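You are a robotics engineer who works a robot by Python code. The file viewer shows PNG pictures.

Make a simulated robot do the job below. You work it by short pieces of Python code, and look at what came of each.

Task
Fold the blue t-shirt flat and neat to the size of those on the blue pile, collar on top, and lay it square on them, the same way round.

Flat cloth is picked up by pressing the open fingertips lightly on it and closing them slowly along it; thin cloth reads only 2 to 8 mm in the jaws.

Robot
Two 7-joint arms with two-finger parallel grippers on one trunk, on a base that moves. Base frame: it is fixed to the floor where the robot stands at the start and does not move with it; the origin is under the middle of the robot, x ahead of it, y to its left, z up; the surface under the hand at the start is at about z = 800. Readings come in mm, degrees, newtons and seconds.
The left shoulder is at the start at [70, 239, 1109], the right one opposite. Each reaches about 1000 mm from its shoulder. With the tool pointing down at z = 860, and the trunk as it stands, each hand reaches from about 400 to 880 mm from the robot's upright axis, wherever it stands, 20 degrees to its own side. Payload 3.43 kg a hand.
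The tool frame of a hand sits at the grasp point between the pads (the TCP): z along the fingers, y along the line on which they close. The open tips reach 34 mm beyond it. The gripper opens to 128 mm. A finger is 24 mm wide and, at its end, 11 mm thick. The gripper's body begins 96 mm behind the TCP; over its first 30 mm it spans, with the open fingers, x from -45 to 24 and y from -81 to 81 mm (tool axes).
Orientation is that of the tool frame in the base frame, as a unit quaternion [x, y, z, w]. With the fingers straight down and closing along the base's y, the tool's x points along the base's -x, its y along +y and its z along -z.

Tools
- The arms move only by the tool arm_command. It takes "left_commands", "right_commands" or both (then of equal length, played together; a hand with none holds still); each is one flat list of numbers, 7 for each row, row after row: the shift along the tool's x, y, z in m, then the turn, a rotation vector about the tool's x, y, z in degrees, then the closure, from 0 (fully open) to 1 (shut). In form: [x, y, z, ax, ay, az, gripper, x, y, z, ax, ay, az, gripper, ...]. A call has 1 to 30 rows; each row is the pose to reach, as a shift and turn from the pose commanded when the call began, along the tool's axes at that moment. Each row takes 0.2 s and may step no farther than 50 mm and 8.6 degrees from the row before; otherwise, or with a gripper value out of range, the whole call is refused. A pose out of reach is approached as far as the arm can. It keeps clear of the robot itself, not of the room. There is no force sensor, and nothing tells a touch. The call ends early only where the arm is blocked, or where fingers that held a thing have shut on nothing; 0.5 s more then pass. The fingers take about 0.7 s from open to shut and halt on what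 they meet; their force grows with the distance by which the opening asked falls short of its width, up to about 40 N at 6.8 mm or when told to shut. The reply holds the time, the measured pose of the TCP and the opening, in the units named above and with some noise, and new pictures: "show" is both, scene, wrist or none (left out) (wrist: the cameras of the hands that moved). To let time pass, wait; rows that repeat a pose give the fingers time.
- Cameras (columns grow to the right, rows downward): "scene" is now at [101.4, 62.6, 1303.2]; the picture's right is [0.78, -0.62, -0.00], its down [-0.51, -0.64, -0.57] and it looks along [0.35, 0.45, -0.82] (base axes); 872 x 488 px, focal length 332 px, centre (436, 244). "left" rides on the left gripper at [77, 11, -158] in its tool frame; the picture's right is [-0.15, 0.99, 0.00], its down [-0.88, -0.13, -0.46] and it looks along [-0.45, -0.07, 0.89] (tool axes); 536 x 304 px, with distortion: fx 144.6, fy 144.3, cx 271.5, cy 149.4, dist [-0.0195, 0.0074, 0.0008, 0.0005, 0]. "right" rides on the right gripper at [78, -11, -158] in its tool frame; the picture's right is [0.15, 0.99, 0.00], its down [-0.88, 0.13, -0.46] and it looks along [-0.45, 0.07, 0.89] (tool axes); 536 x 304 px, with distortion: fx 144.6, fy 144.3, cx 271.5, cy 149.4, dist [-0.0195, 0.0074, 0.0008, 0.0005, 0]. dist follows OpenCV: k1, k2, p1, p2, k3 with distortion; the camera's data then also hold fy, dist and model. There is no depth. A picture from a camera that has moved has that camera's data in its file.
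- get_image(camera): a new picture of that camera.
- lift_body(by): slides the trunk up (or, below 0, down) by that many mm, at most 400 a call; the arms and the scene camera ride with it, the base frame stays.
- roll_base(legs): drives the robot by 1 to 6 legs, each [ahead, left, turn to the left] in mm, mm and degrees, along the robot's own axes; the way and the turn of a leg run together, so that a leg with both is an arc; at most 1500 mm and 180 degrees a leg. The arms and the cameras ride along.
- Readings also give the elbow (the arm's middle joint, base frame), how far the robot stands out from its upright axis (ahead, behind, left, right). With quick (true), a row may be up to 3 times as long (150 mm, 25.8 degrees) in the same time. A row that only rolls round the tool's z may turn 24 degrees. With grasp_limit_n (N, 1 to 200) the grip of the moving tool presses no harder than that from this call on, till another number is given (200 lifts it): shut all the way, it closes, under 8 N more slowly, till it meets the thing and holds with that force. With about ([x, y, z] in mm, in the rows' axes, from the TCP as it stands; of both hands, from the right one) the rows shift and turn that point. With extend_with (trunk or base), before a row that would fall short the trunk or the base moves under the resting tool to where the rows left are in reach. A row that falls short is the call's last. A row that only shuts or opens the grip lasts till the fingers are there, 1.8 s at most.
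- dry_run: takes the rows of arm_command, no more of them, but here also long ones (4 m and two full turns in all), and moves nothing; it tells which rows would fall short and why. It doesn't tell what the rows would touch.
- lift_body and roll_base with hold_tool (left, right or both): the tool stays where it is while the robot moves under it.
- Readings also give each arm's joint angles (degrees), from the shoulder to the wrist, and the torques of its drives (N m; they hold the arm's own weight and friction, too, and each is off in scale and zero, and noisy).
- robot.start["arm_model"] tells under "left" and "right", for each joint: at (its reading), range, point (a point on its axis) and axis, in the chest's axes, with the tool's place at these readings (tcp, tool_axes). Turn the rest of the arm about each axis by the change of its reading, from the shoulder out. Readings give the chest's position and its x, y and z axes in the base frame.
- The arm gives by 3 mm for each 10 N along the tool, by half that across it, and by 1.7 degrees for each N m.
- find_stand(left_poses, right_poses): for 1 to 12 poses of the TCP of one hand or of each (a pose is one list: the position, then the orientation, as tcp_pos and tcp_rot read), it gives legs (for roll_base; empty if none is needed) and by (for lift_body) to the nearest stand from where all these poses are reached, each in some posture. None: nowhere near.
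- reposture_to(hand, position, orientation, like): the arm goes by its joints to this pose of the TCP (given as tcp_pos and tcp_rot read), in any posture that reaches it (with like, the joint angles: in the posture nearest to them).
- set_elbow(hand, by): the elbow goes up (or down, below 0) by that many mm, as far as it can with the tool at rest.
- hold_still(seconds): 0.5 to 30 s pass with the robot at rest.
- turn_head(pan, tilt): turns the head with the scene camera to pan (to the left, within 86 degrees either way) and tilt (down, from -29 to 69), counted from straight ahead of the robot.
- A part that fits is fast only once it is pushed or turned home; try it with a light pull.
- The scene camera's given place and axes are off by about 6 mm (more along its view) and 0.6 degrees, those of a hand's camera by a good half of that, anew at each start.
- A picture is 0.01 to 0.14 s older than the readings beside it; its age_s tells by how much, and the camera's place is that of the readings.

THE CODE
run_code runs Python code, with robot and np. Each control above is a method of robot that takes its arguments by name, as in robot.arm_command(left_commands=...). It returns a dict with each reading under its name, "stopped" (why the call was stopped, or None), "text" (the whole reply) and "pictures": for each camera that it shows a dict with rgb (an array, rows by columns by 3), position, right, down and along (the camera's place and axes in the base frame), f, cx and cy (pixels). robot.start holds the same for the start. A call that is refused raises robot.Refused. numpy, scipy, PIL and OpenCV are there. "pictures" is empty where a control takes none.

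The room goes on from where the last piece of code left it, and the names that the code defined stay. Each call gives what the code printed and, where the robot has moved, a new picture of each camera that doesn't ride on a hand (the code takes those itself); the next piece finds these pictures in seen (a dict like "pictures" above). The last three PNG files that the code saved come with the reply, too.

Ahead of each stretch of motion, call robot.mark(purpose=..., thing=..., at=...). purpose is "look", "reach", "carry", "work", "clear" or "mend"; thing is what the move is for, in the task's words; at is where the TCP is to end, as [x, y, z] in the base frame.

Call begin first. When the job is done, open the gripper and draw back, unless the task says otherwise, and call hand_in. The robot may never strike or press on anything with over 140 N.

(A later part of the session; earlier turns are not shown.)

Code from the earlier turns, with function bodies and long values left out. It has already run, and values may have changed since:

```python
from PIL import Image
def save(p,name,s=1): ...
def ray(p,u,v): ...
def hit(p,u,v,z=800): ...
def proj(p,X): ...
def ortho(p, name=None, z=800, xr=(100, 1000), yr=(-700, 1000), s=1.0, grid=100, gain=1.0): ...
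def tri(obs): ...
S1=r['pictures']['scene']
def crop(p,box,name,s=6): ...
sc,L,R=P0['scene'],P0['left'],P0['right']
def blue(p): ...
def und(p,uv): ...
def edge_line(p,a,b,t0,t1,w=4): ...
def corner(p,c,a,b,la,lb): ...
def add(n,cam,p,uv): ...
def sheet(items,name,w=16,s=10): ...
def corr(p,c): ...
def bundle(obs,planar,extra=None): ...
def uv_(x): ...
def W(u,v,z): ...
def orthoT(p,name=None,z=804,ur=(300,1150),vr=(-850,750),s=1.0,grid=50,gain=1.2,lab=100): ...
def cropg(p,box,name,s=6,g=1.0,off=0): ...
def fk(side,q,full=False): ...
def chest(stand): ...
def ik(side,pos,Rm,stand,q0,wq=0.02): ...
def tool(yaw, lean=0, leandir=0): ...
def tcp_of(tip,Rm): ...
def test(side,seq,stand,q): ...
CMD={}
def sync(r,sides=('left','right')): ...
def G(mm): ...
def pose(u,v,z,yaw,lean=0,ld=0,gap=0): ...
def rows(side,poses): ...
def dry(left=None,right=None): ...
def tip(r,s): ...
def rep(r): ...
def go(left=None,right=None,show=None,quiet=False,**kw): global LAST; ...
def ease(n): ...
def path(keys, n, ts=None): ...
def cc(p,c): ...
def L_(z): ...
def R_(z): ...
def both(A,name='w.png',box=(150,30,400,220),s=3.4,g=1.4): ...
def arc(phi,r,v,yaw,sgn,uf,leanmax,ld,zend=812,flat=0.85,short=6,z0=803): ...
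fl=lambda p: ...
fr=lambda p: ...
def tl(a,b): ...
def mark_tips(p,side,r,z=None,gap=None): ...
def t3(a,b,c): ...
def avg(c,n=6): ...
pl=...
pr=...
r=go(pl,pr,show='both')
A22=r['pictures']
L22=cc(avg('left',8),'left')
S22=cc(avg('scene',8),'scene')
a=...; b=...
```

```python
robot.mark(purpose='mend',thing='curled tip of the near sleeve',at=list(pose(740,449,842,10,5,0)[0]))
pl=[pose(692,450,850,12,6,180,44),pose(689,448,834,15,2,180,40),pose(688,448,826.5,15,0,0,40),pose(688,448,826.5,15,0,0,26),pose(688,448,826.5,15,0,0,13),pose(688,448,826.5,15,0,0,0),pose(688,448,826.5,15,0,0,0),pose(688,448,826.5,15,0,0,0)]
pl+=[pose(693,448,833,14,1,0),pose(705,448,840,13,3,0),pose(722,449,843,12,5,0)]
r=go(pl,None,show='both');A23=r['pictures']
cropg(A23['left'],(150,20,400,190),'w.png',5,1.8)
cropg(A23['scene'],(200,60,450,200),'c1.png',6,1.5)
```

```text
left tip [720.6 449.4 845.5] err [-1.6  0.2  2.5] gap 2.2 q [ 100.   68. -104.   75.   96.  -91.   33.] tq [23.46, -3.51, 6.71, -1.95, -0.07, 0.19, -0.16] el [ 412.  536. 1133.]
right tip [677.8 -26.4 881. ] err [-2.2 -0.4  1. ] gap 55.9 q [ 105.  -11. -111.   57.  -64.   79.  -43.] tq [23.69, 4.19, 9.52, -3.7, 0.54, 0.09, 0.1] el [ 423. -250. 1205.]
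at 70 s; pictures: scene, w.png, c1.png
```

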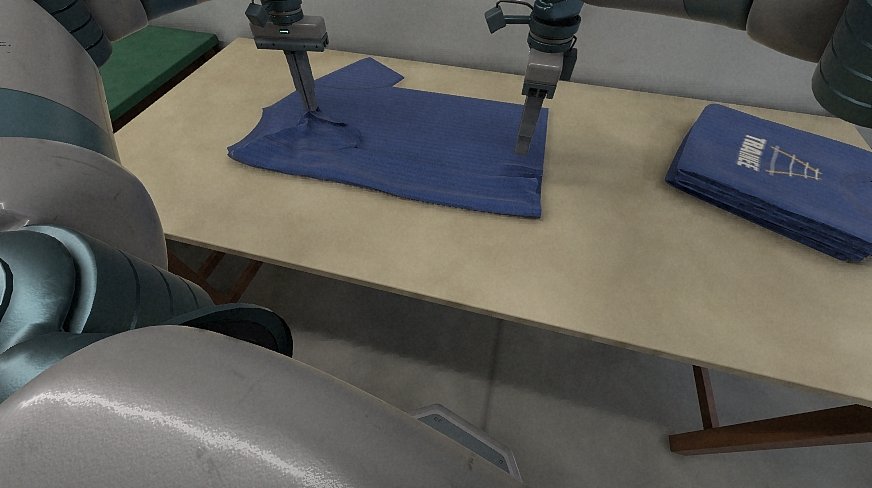

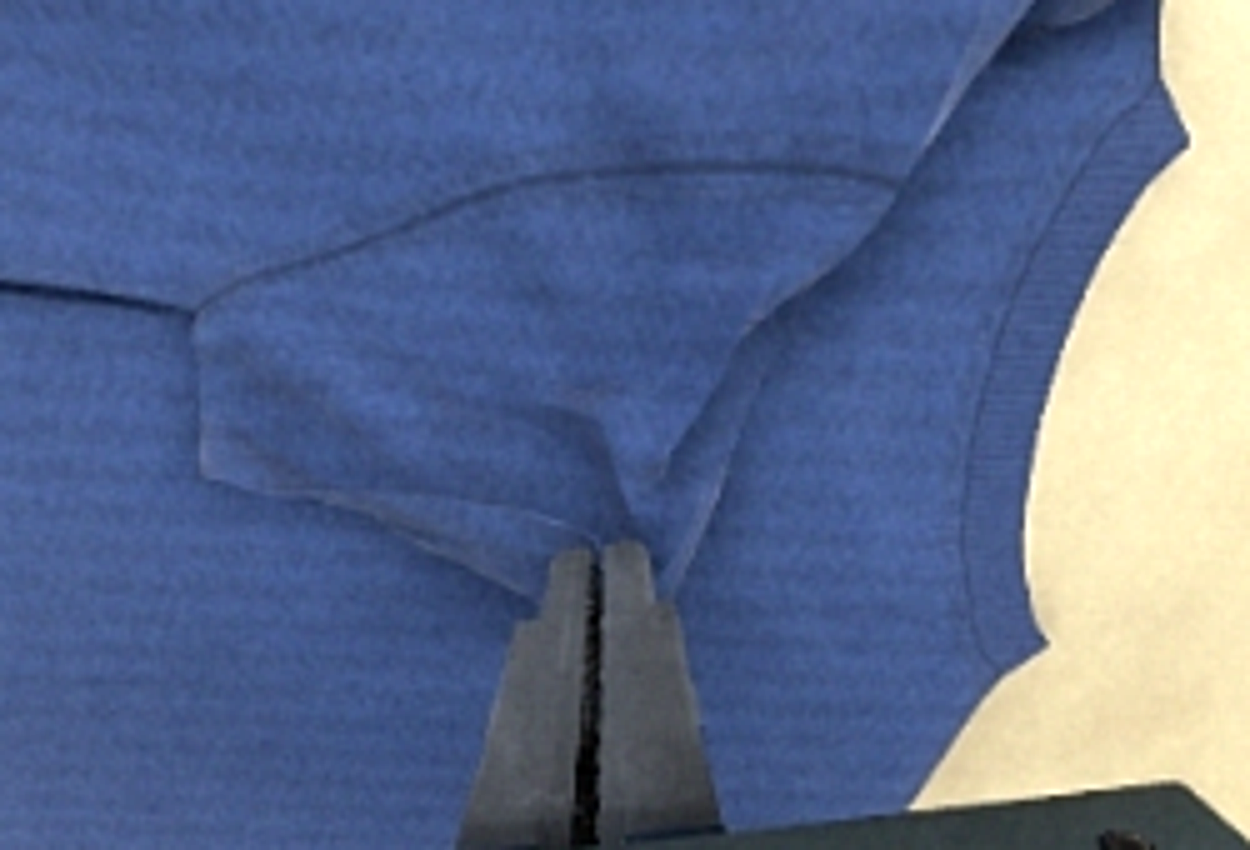

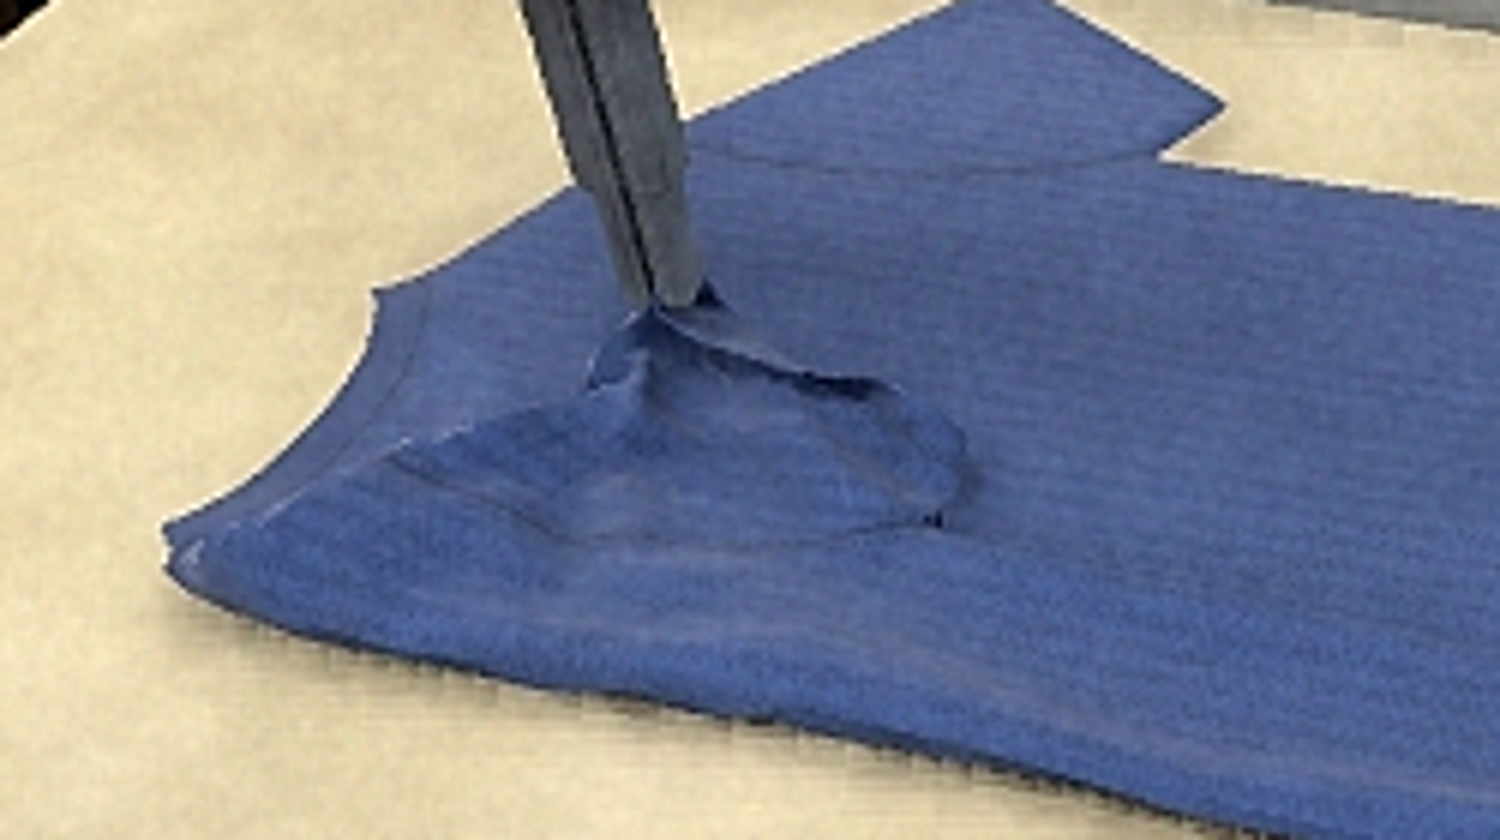

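```python
robot.mark(purpose='mend',thing='curled tip of the near sleeve',at=list(pose(768,448,820,6,14,0)[0]))
pl=[pose(736,449,839,10,8,0),pose(750,449,832,8,11,0),pose(761,448,825,7,13,0),pose(768,448,820,6,14,0)]
dry(left=pl+[pose(785,447,815,4,14,0)])
r=go(pl,None,show='both');A24=r['pictures']
cropg(A24['left'],(150,0,400,190),'w.png',5,1.8)
cropg(A24['scene'],(200,60,450,200),'c1.png',6,1.5)
```

```text
every row is in reach
left tip [768.  449.1 822.8] err [-0.1  0.8  2.8] gap 2.2 q [  95.   52. -106.   44.  102.  -97.   12.] tq [29.57, -1.48, 4.41, -2.13, -0.2, 0.09, -0.21] el [ 490.  446. 1121.]
right tip [678.  -26.7 880.8] err [-2.  -0.6  0.8] gap 55.9 q [ 105.  -11. -111.   57.  -64.   79.  -43.] tq [22.92, 2.61, 8.59, -3.54, 0.34, 0.07, -0.01] el [ 423. -250. 1205.]
at 72 s; pictures: scene, w.png, c1.png
```

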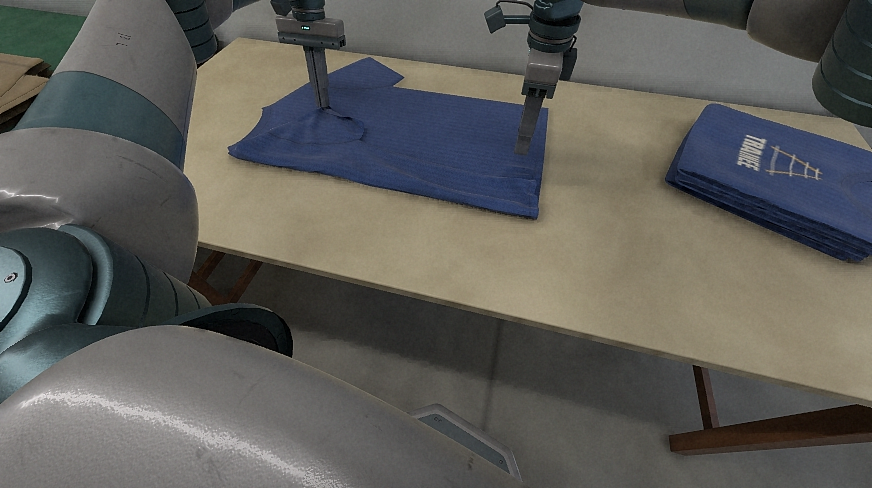

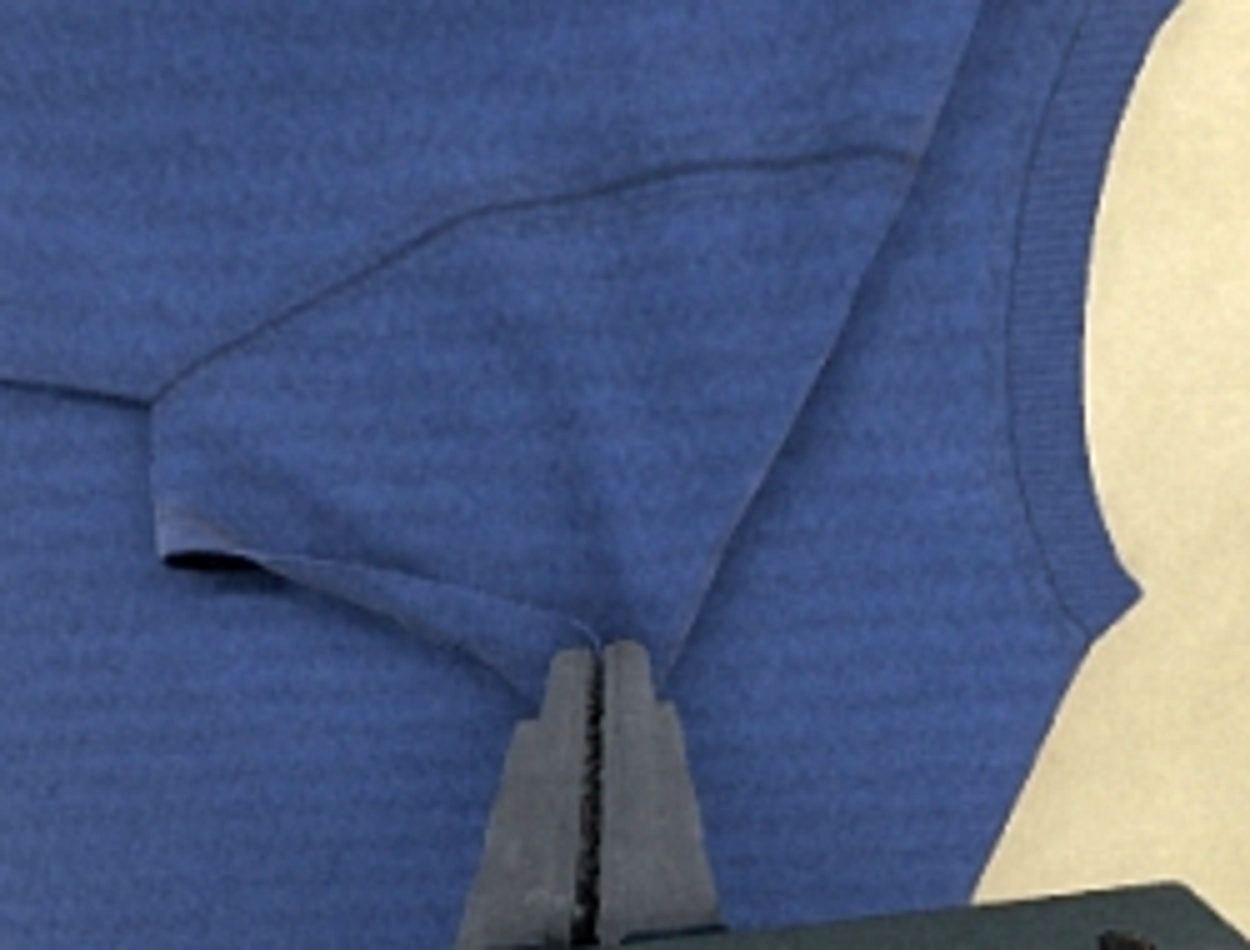

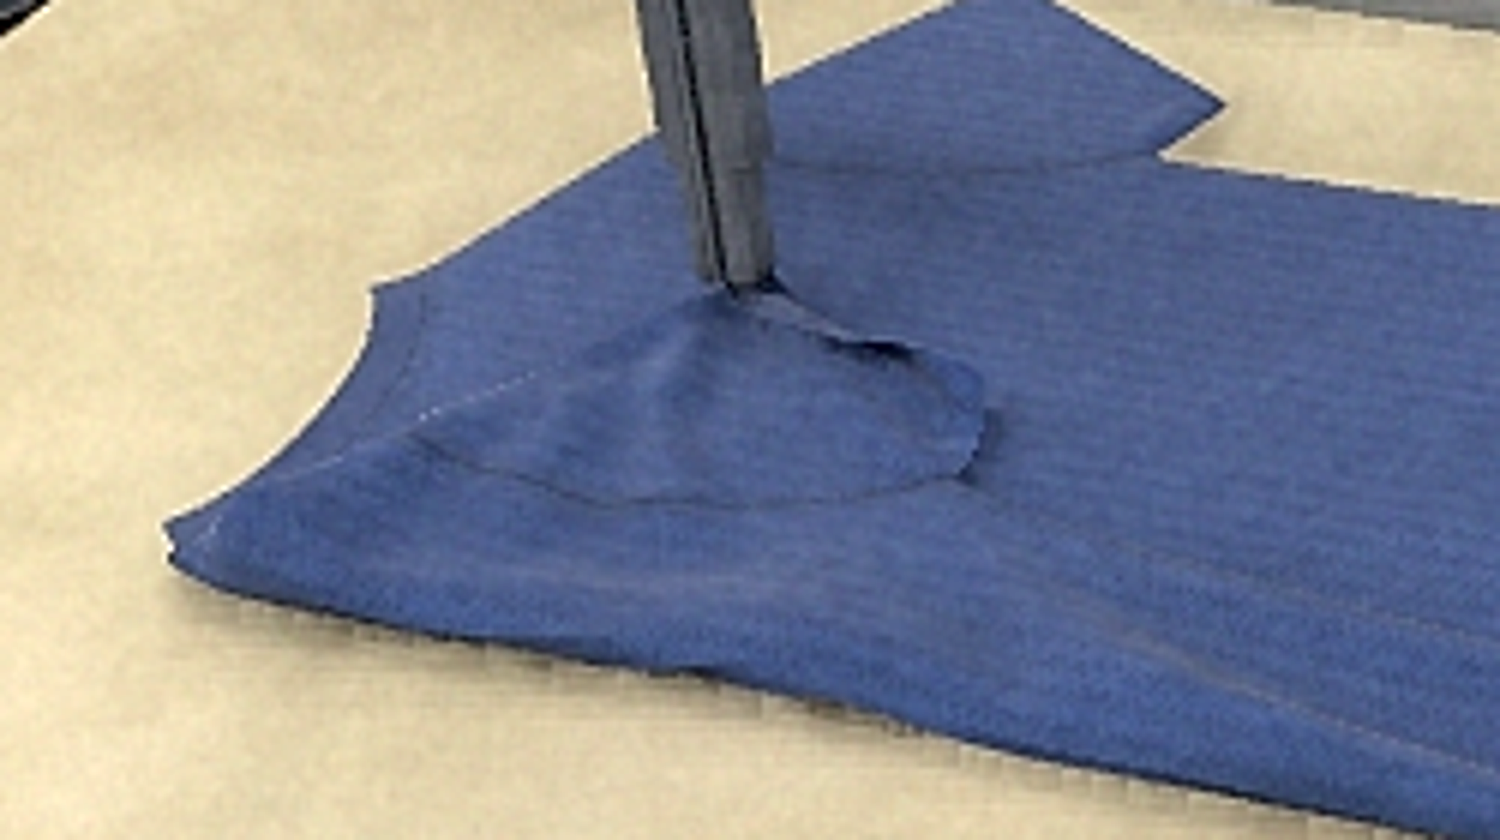

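```python
robot.mark(purpose='clear',thing='tip of the near sleeve',at=list(pose(790,449,885,0,0,0)[0]))
pl=[pose(765,448,816,6,14,0,0),pose(765,448,816,6,14,0,22),pose(767,448,817,6,13,0,44),pose(774,448,824,5,10,0,44),pose(784,448,848,3,5,0,44),pose(790,448,885,0,0,0,44)]
r=go(pl,None,show='both');A25=r['pictures']
cropg(A25['left'],(150,0,400,190),'w.png',5,1.8)
cropg(A25['scene'],(200,50,570,240),'c1.png',4,1.5)
orthoT(cc(A25['scene'],'scene'),'o1.png',z=805,ur=(480,1080),vr=(-150,700),s=1.8,lab=50,gain=1.4)
```

```text
left tip [789.5 448.8 886.8] err [-0.6  0.6  1.8] gap 44.3 q [ 103.   61. -104.   61.   96.  -90.   14.] tq [27.11, -3.53, 5.74, -1.28, 0.09, 0.19, -0.17] el [ 448.  498. 1153.]
right tip [678.6 -26.9 880.4] err [-1.4 -0.9  0.4] gap 55.9 q [ 105.  -11. -111.   57.  -64.   79.  -43.] tq [22.7, 2.42, 8.95, -3.83, 0.51, 0.01, 0.11] el [ 423. -250. 1204.]
at 74 s; pictures: scene, w.png, c1.png, o1.png
```

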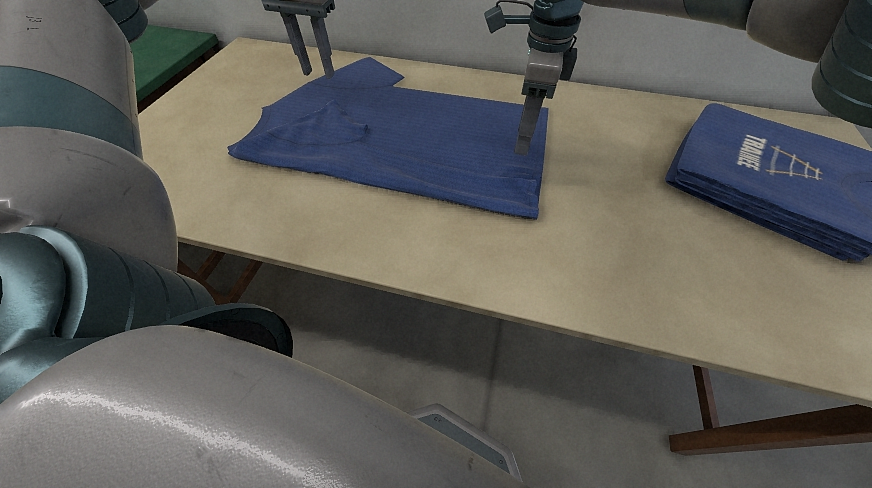

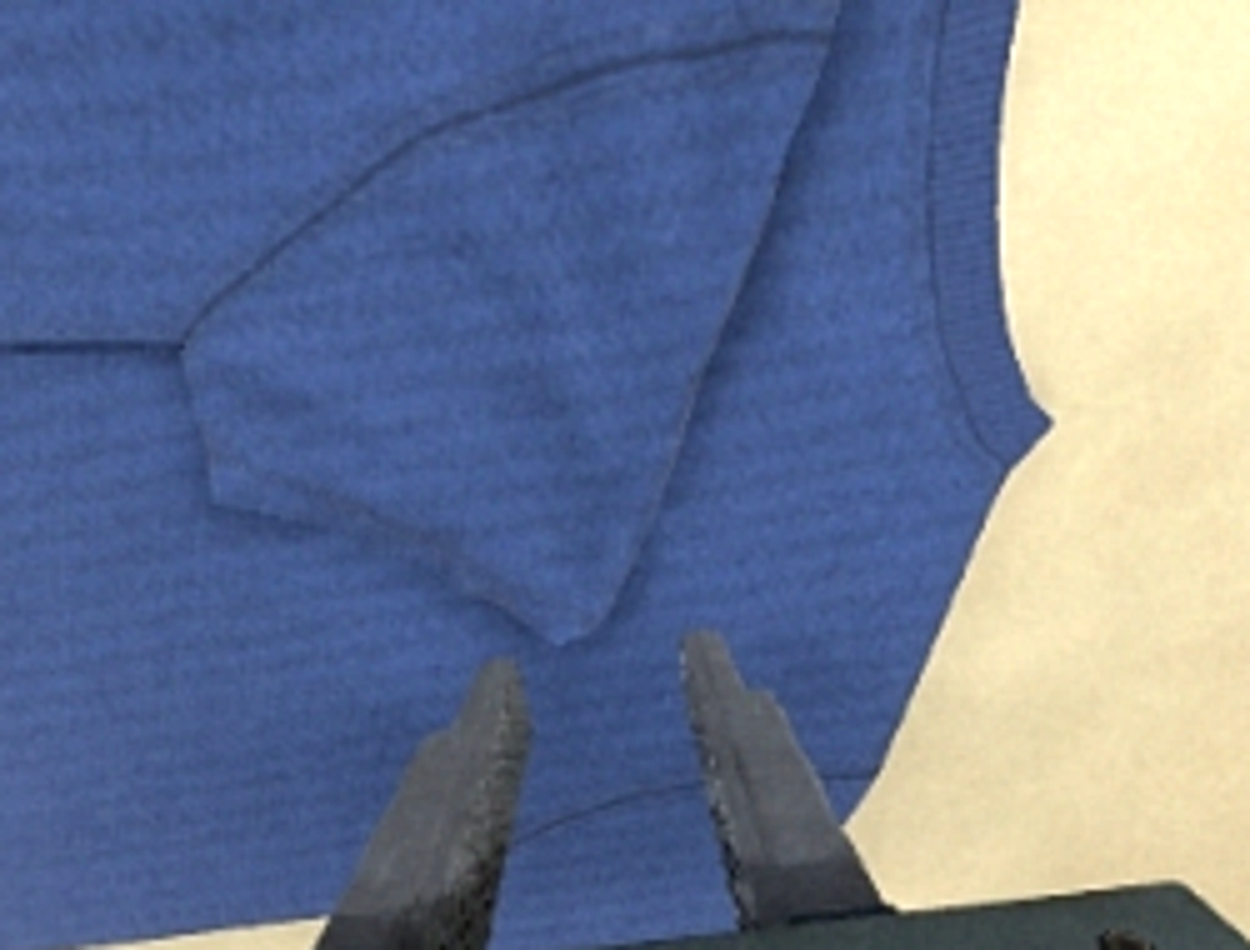

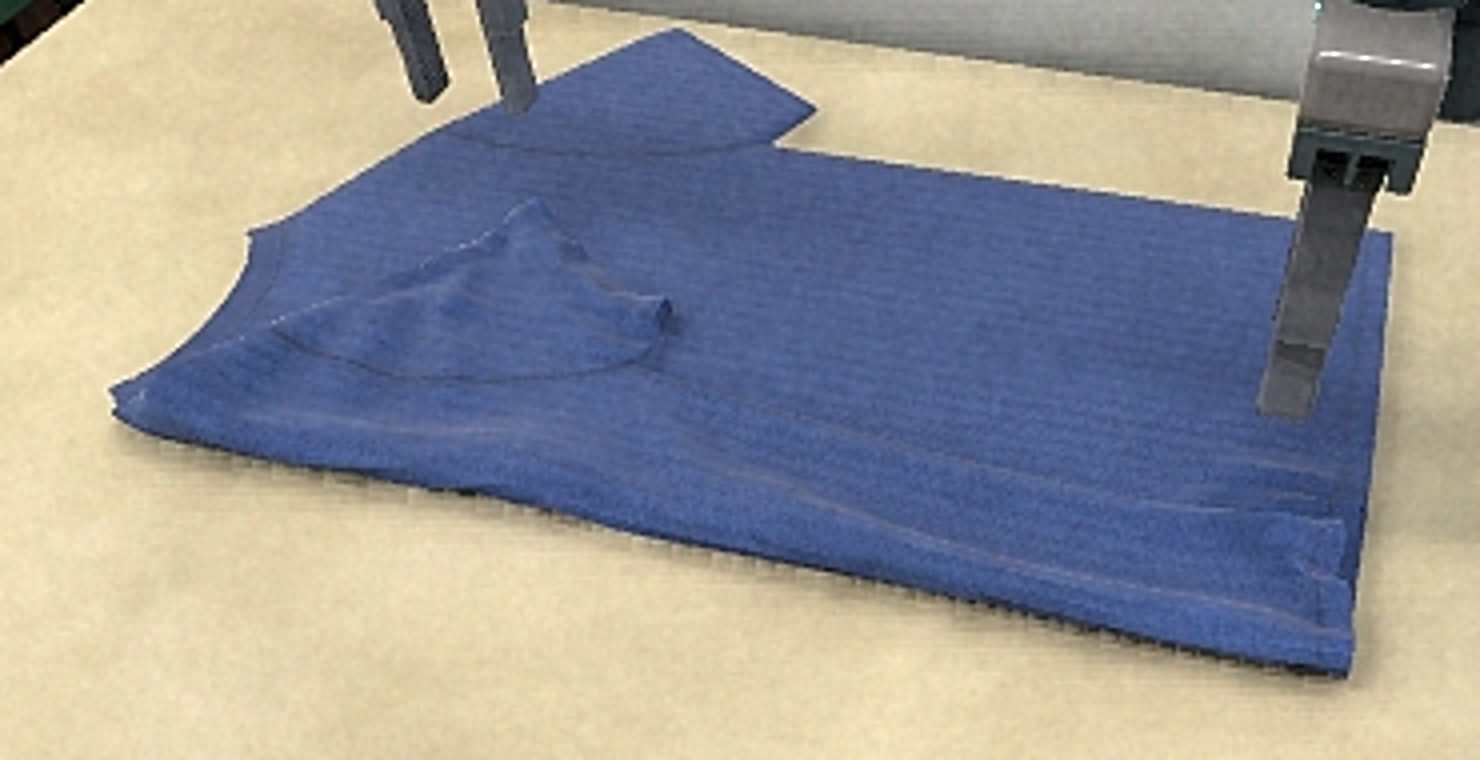

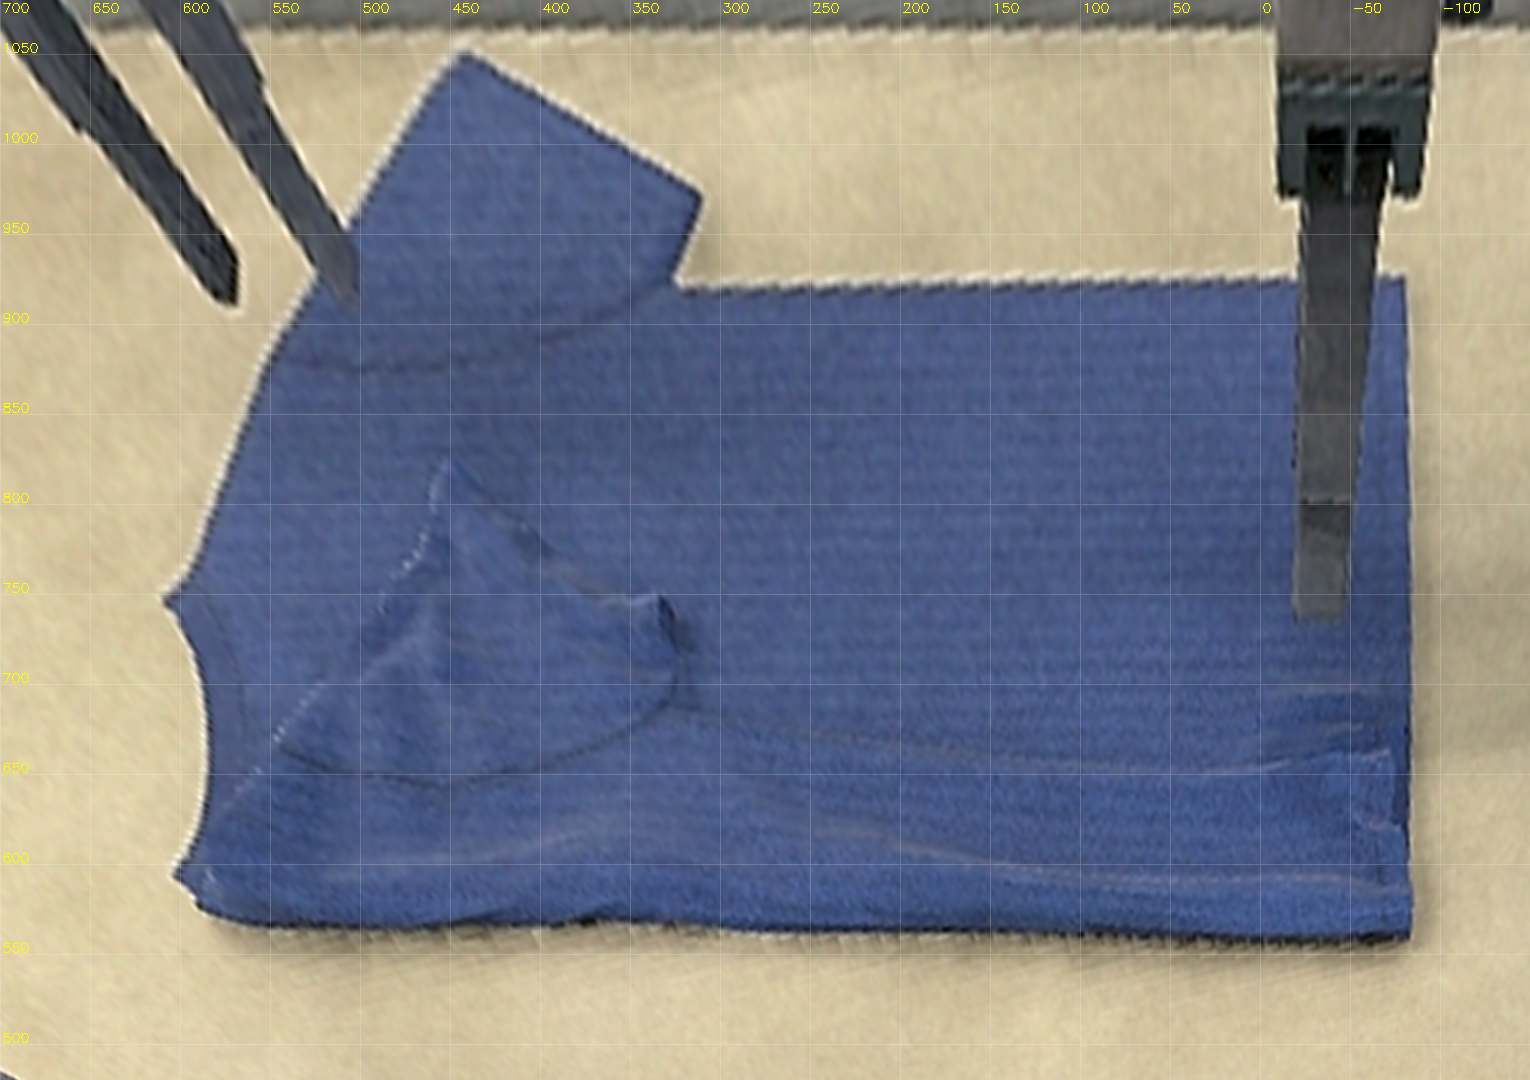

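```python
robot.mark(purpose='mend',thing='near side fold of the blue t-shirt',at=list(pose(645,438,806,0)[0]))
pl=path([CMD['left'],pose(690,440,850,0,0,0,90),pose(646,438,812,0,0,0,100)],6)
r=go(pl,None)
for z in (808,806,804.5):
    r=go([pose(646,438,z,0,0,0,100)],None)
    if tip(r,'left')[2]-z>3.0: break
print(z)
A26={c:robot.get_image(camera=c)['pictures'][c] for c in ('left','scene')}
cropg(A26['left'],(120,0,420,190),'w.png',4,1.8)
```

```text
left tip [645.6 438.  814.4] err [-0.6 -0.1  2.4] gap 100.2 q [  99.   80. -104.   98.   90.  -85.   33.] tq [17.09, -2.59, 7.11, -0.8, 0.09, 0.2, -0.2] el [ 339.  588. 1115.]
right tip [678.2 -26.9 880.6] err [-1.8 -0.9  0.6] gap 55.9 q [ 105.  -11. -111.   57.  -64.   79.  -43.] tq [23.22, 3.51, 9.57, -3.95, 0.45, -0.06, 0.15] el [ 423. -250. 1204.]
left tip [645.4 438.5 810.3] err [-0.6  0.4  2.3] gap 100.2 q [  99.   80. -104.   98.   90.  -85.   32.] tq [17.03, -2.84, 6.77, -1.08, -0.09, 0.23, -0.17] el [ 339.  588. 1115.]
right tip [678.1 -26.7 880.6] err [-1.9 -0.7  0.6] gap 55.9 q [ 105.  -11. -111.   57.  -64.   79.  -43.] tq [24.22, 3.46, 9.11, -3.96, 0.55, -0.01, 0.12] el [ 423. -250. 1204.]
left tip [645.7 439.  808.6] err [-0.4  0.9  2.6] gap 100.2 q [  99.   80. -104.   98.   90.  -84.   32.] tq [16.89, -2.85, 6.88, -1.19, -0.08, 0.23, -0.2] el [ 339.  588. 1114.]
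right tip [678.1 -26.7 880.7] err [-1.9 -0.7  0.7] gap 55.9 q [ 105.  -11. -111.   57.  -64.   79.  -43.] tq [22.84, 3.49, 9.25, -3.71, 0.41, 0.02, 0.17] el [ 423. -250. 1204.]
left tip [645.4 438.5 807. ] err [-0.6  0.4  2.5] gap 100.2 q [  98.   80. -104.   98.   90.  -84.   32.] tq [16.77, -2.92, 6.88, -0.96, 0.08, 0.22, -0.22] el [ 339.  588. 1114.]
right tip [678.1 -26.8 880.7] err [-1.9 -0.8  0.7] gap 55.9 q [ 105.  -11. -111.   57.  -64.   79.  -43.] tq [22.95, 4.82, 9.7, -3.98, 0.44, 0.08, 0.15] el [ 423. -250. 1204.]
804.5
at 78 s; pictures: scene, w.png
```

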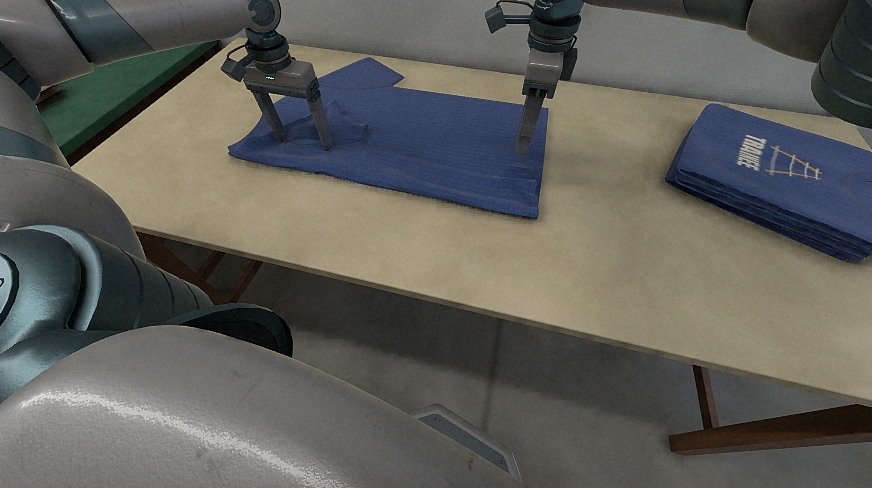

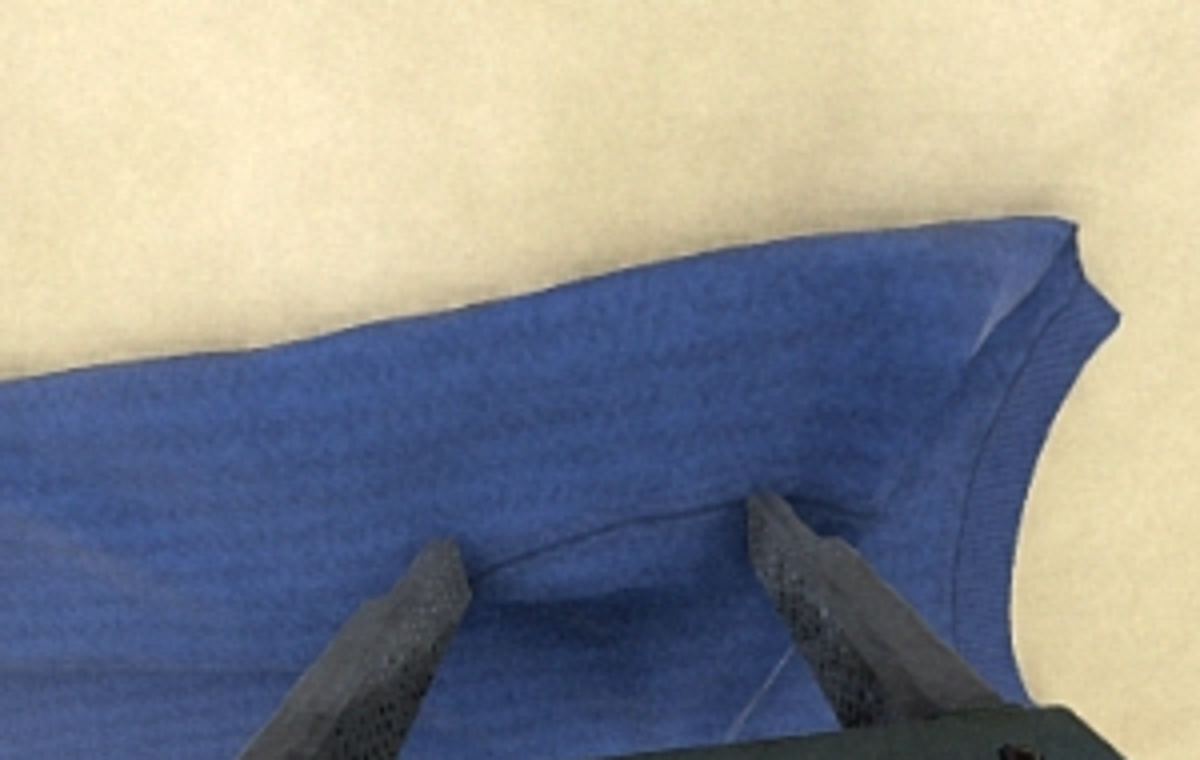

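```python
pl=[pose(646,438,803.3,0,0,0,100),pose(641,438,803.3,0,0,0,100),pose(633,438,803.3,0,0,0,100),pose(626,438,803.3,0,0,0,100)]
r=go(pl,None,show='both');A27=r['pictures']
cropg(A27['left'],(120,0,420,190),'w.png',4,1.8)
a=orthoT(cc(A26['scene'],'scene'),z=805,ur=(500,1080),vr=(150,660),s=1.7,lab=50,gain=1.4);b=orthoT(cc(A27['scene'],'scene'),z=805,ur=(500,1080),vr=(150,660),s=1.7,lab=50,gain=1.4)
Image.fromarray(np.hstack([a,b])).save('o1.png')
```

```text
left tip [626.  438.5 805.6] err [-0.1  0.5  2.3] gap 100.2 q [  98.   83. -104.  102.   90.  -84.   34.] tq [14.94, -1.85, 6.59, -0.4, 0.19, -0.04, -0.17] el [ 324.  597. 1111.]
right tip [678.1 -26.8 880.7] err [-1.9 -0.8  0.7] gap 55.9 q [ 105.  -11. -111.   57.  -64.   79.  -43.] tq [22.83, 2.97, 9.2, -4.41, 0.51, 0.0, 0.22] el [ 423. -250. 1204.]
at 79 s; pictures: scene, w.png, o1.png
```

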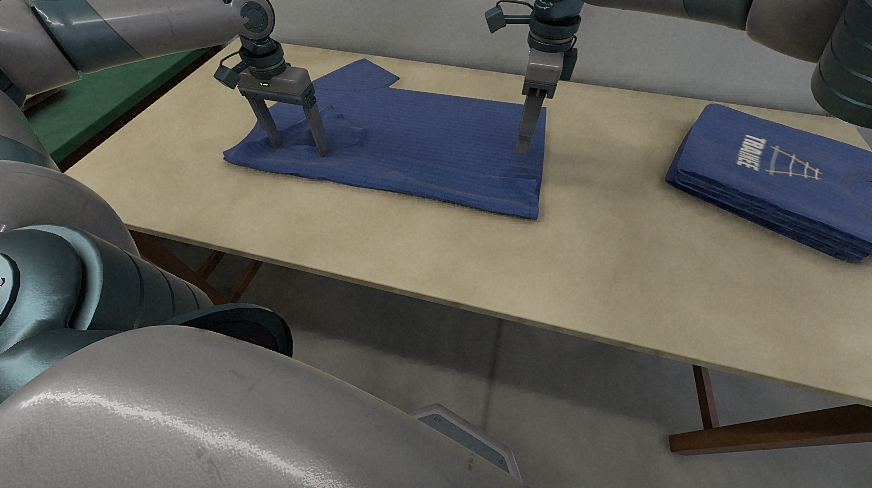

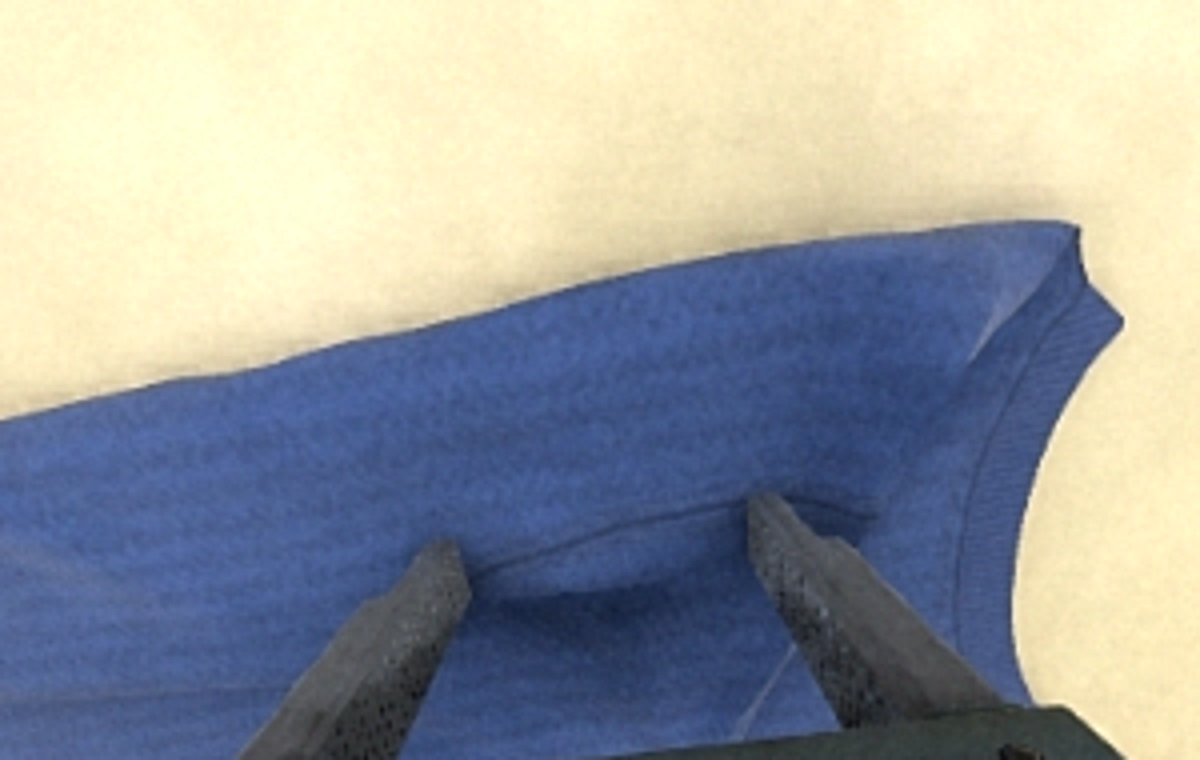

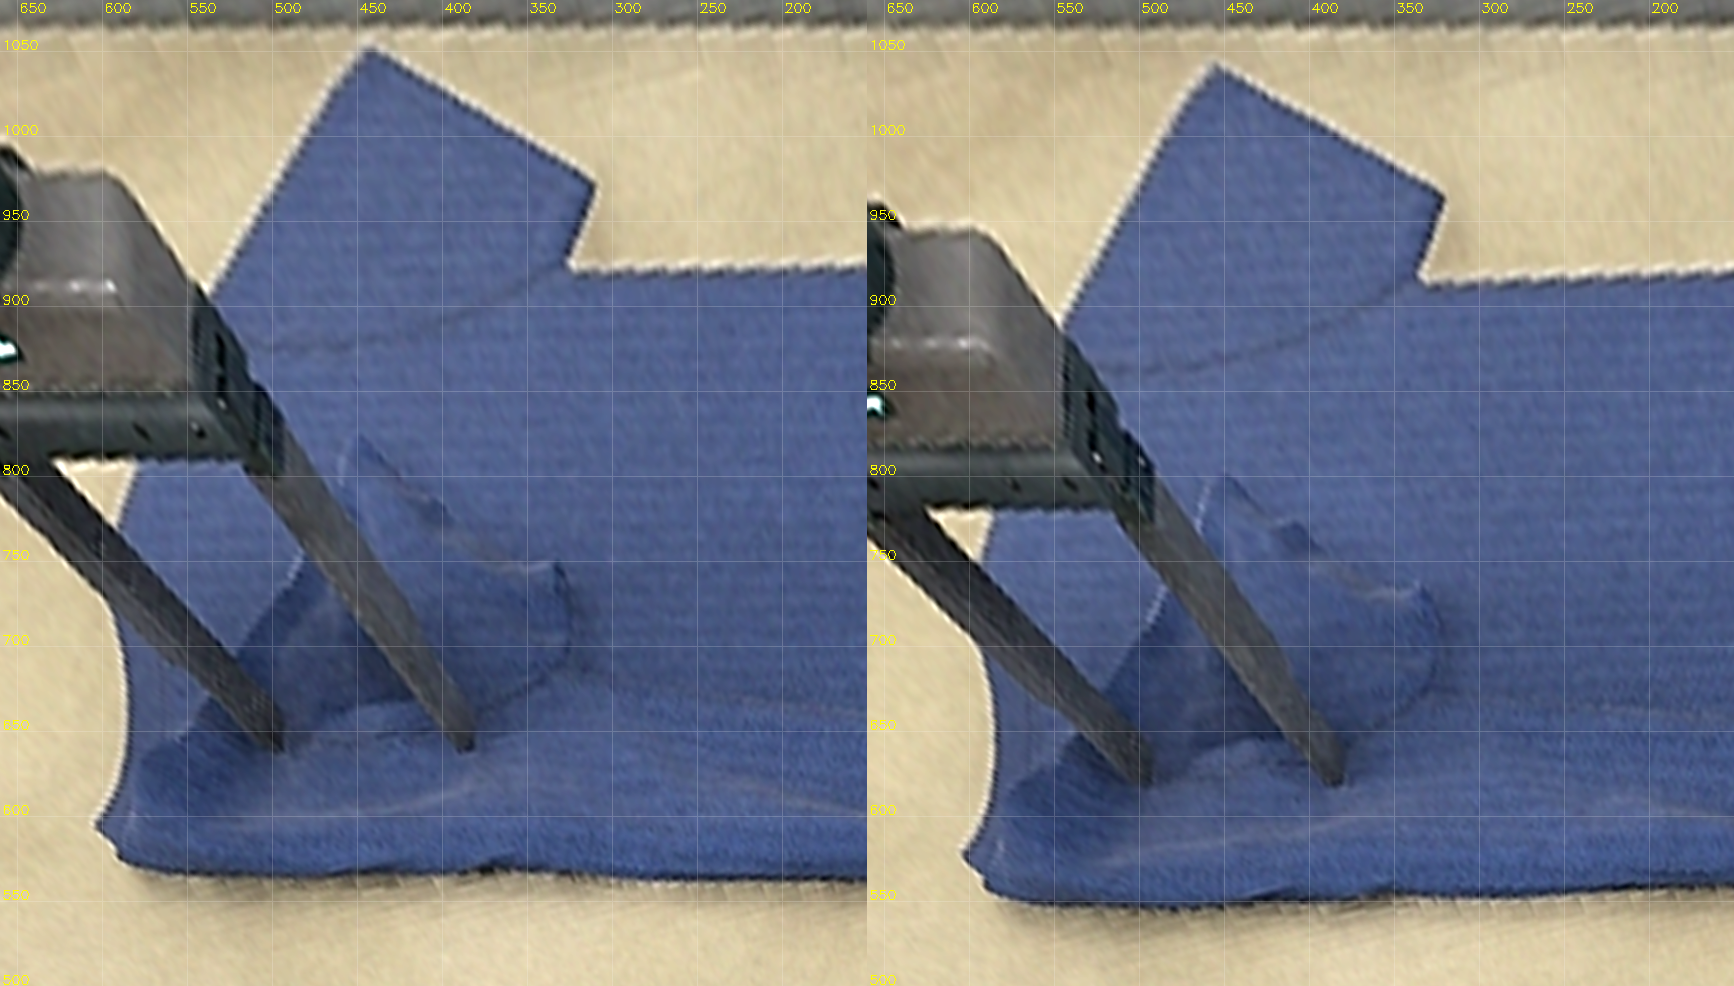

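```python
S27=cc(A27['scene'],'scene')
for n,p,a in [('right near foot',cc(S1,'scene'),(543,325)),('right near foot',S27,(672,448)),('left foot',cc(sc,'scene'),(335,240))]: print(n,uv_(hit(p,*a,z=0)).round())
qL=np.array(r['left_joint angles']);qR=np.array(r['right_joint angles'])
for st in [(140,190,8,0),(150,220,10,0)]:
    print(st)
    test('left',[(1020,455,804,0,10,180),(830,450,990,0,15,180),(640,445,815,0,20,180)],st,qL)
    test('right',[(626,440,806,0,0,0),(580,440,806,0,0,0),(902,-55,803,-90,0,0),(830,-55,860,-90,10,180),(765,-55,812,-90,28,180)],st,qR)
orthoT(cc(A25['left'],'left'),'o2.png',z=0,ur=(-400,2400),vr=(-1500,2500),s=0.4,grid=200,lab=200)
save(A25['left'],'left.png',2)
```

```text
right near foot [ 392. -743.    0.]
right near foot [ 394. -744.   -0.]
left foot [577. 965.   0.]
(140, 190, 8, 0)
left (1020, 455, 804, 0, 10) [ 89.  29. -98.  43.  92. -75.  22.] 0.0 elbow [ 649.  544. 1102.]
left (830, 450, 990, 0, 15) [108.  54. -94. 101.  91. -89.  54.] 0.0 elbow [ 545.  705. 1196.]
left (640, 445, 815, 0, 20) [  93.   67. -102.  141.   65.  -81.   84.] 12.7 elbow [ 480.  771. 1113.]
right (626, 440, 806, 0, 0) [ 85. -20. -90.  77. -95.  87. -90.] 28.8 elbow [ 587.   67. 1074.]
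right (580, 440, 806, 0, 0) [ 84. -20. -90.  84. -96.  88. -83.] 27.2 elbow [ 587.   67. 1069.]
right (902, -55, 803, -90, 0) [ 86.  14. -87.  49. -94.  89. -62.] 0.0 elbow [ 589. -182. 1081.]
right (830, -55, 860, -90, 10) [ 88.  29. -85.  86. -99.  88. -41.] 0.0 elbow [ 541. -289. 1100.]
right (765, -55, 812, -90, 28) [  79.   41.  -85.  117. -125.   82.  -20.] 0.0 elbow [ 483. -355. 1044.]
(150, 220, 10, 0)
left (1020, 455, 804, 0, 10) [ 89.  25. -98.  45.  92. -75.  25.] 0.0 elbow [ 655.  564. 1103.]
left (830, 450, 990, 0, 15) [108.  48. -95. 102.  91. -89.  58.] 0.0 elbow [ 561.  719. 1206.]
left (640, 445, 815, 0, 20) [  92.   59. -101.  141.   65.  -83.   90.] 15.4 elbow [ 519.  777. 1113.]
right (626, 440, 806, 0, 0) [  98.  -20. -104.   79.  -79.   76.  -89.] 0.0 elbow [ 600.  112. 1154.]
right (580, 440, 806, 0, 0) [  98.  -20. -103.   86.  -81.   75.  -81.] 0.0 elbow [ 600.  112. 1156.]
right (902, -55, 803, -90, 0) [  95.   20. -109.   56.  -77.   78.  -62.] 0.0 elbow [ 596. -185. 1133.]
right (830, -55, 860, -90, 10) [ 103.   35. -109.   91.  -87.   73.  -40.] 0.0 elbow [ 537. -279. 1183.]
right (765, -55, 812, -90, 28) [  95.   47. -107.  120. -121.   68.  -14.] 0.0 elbow [ 485. -346. 1129.]
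at 79 s; pictures: o2.png, left.png
```

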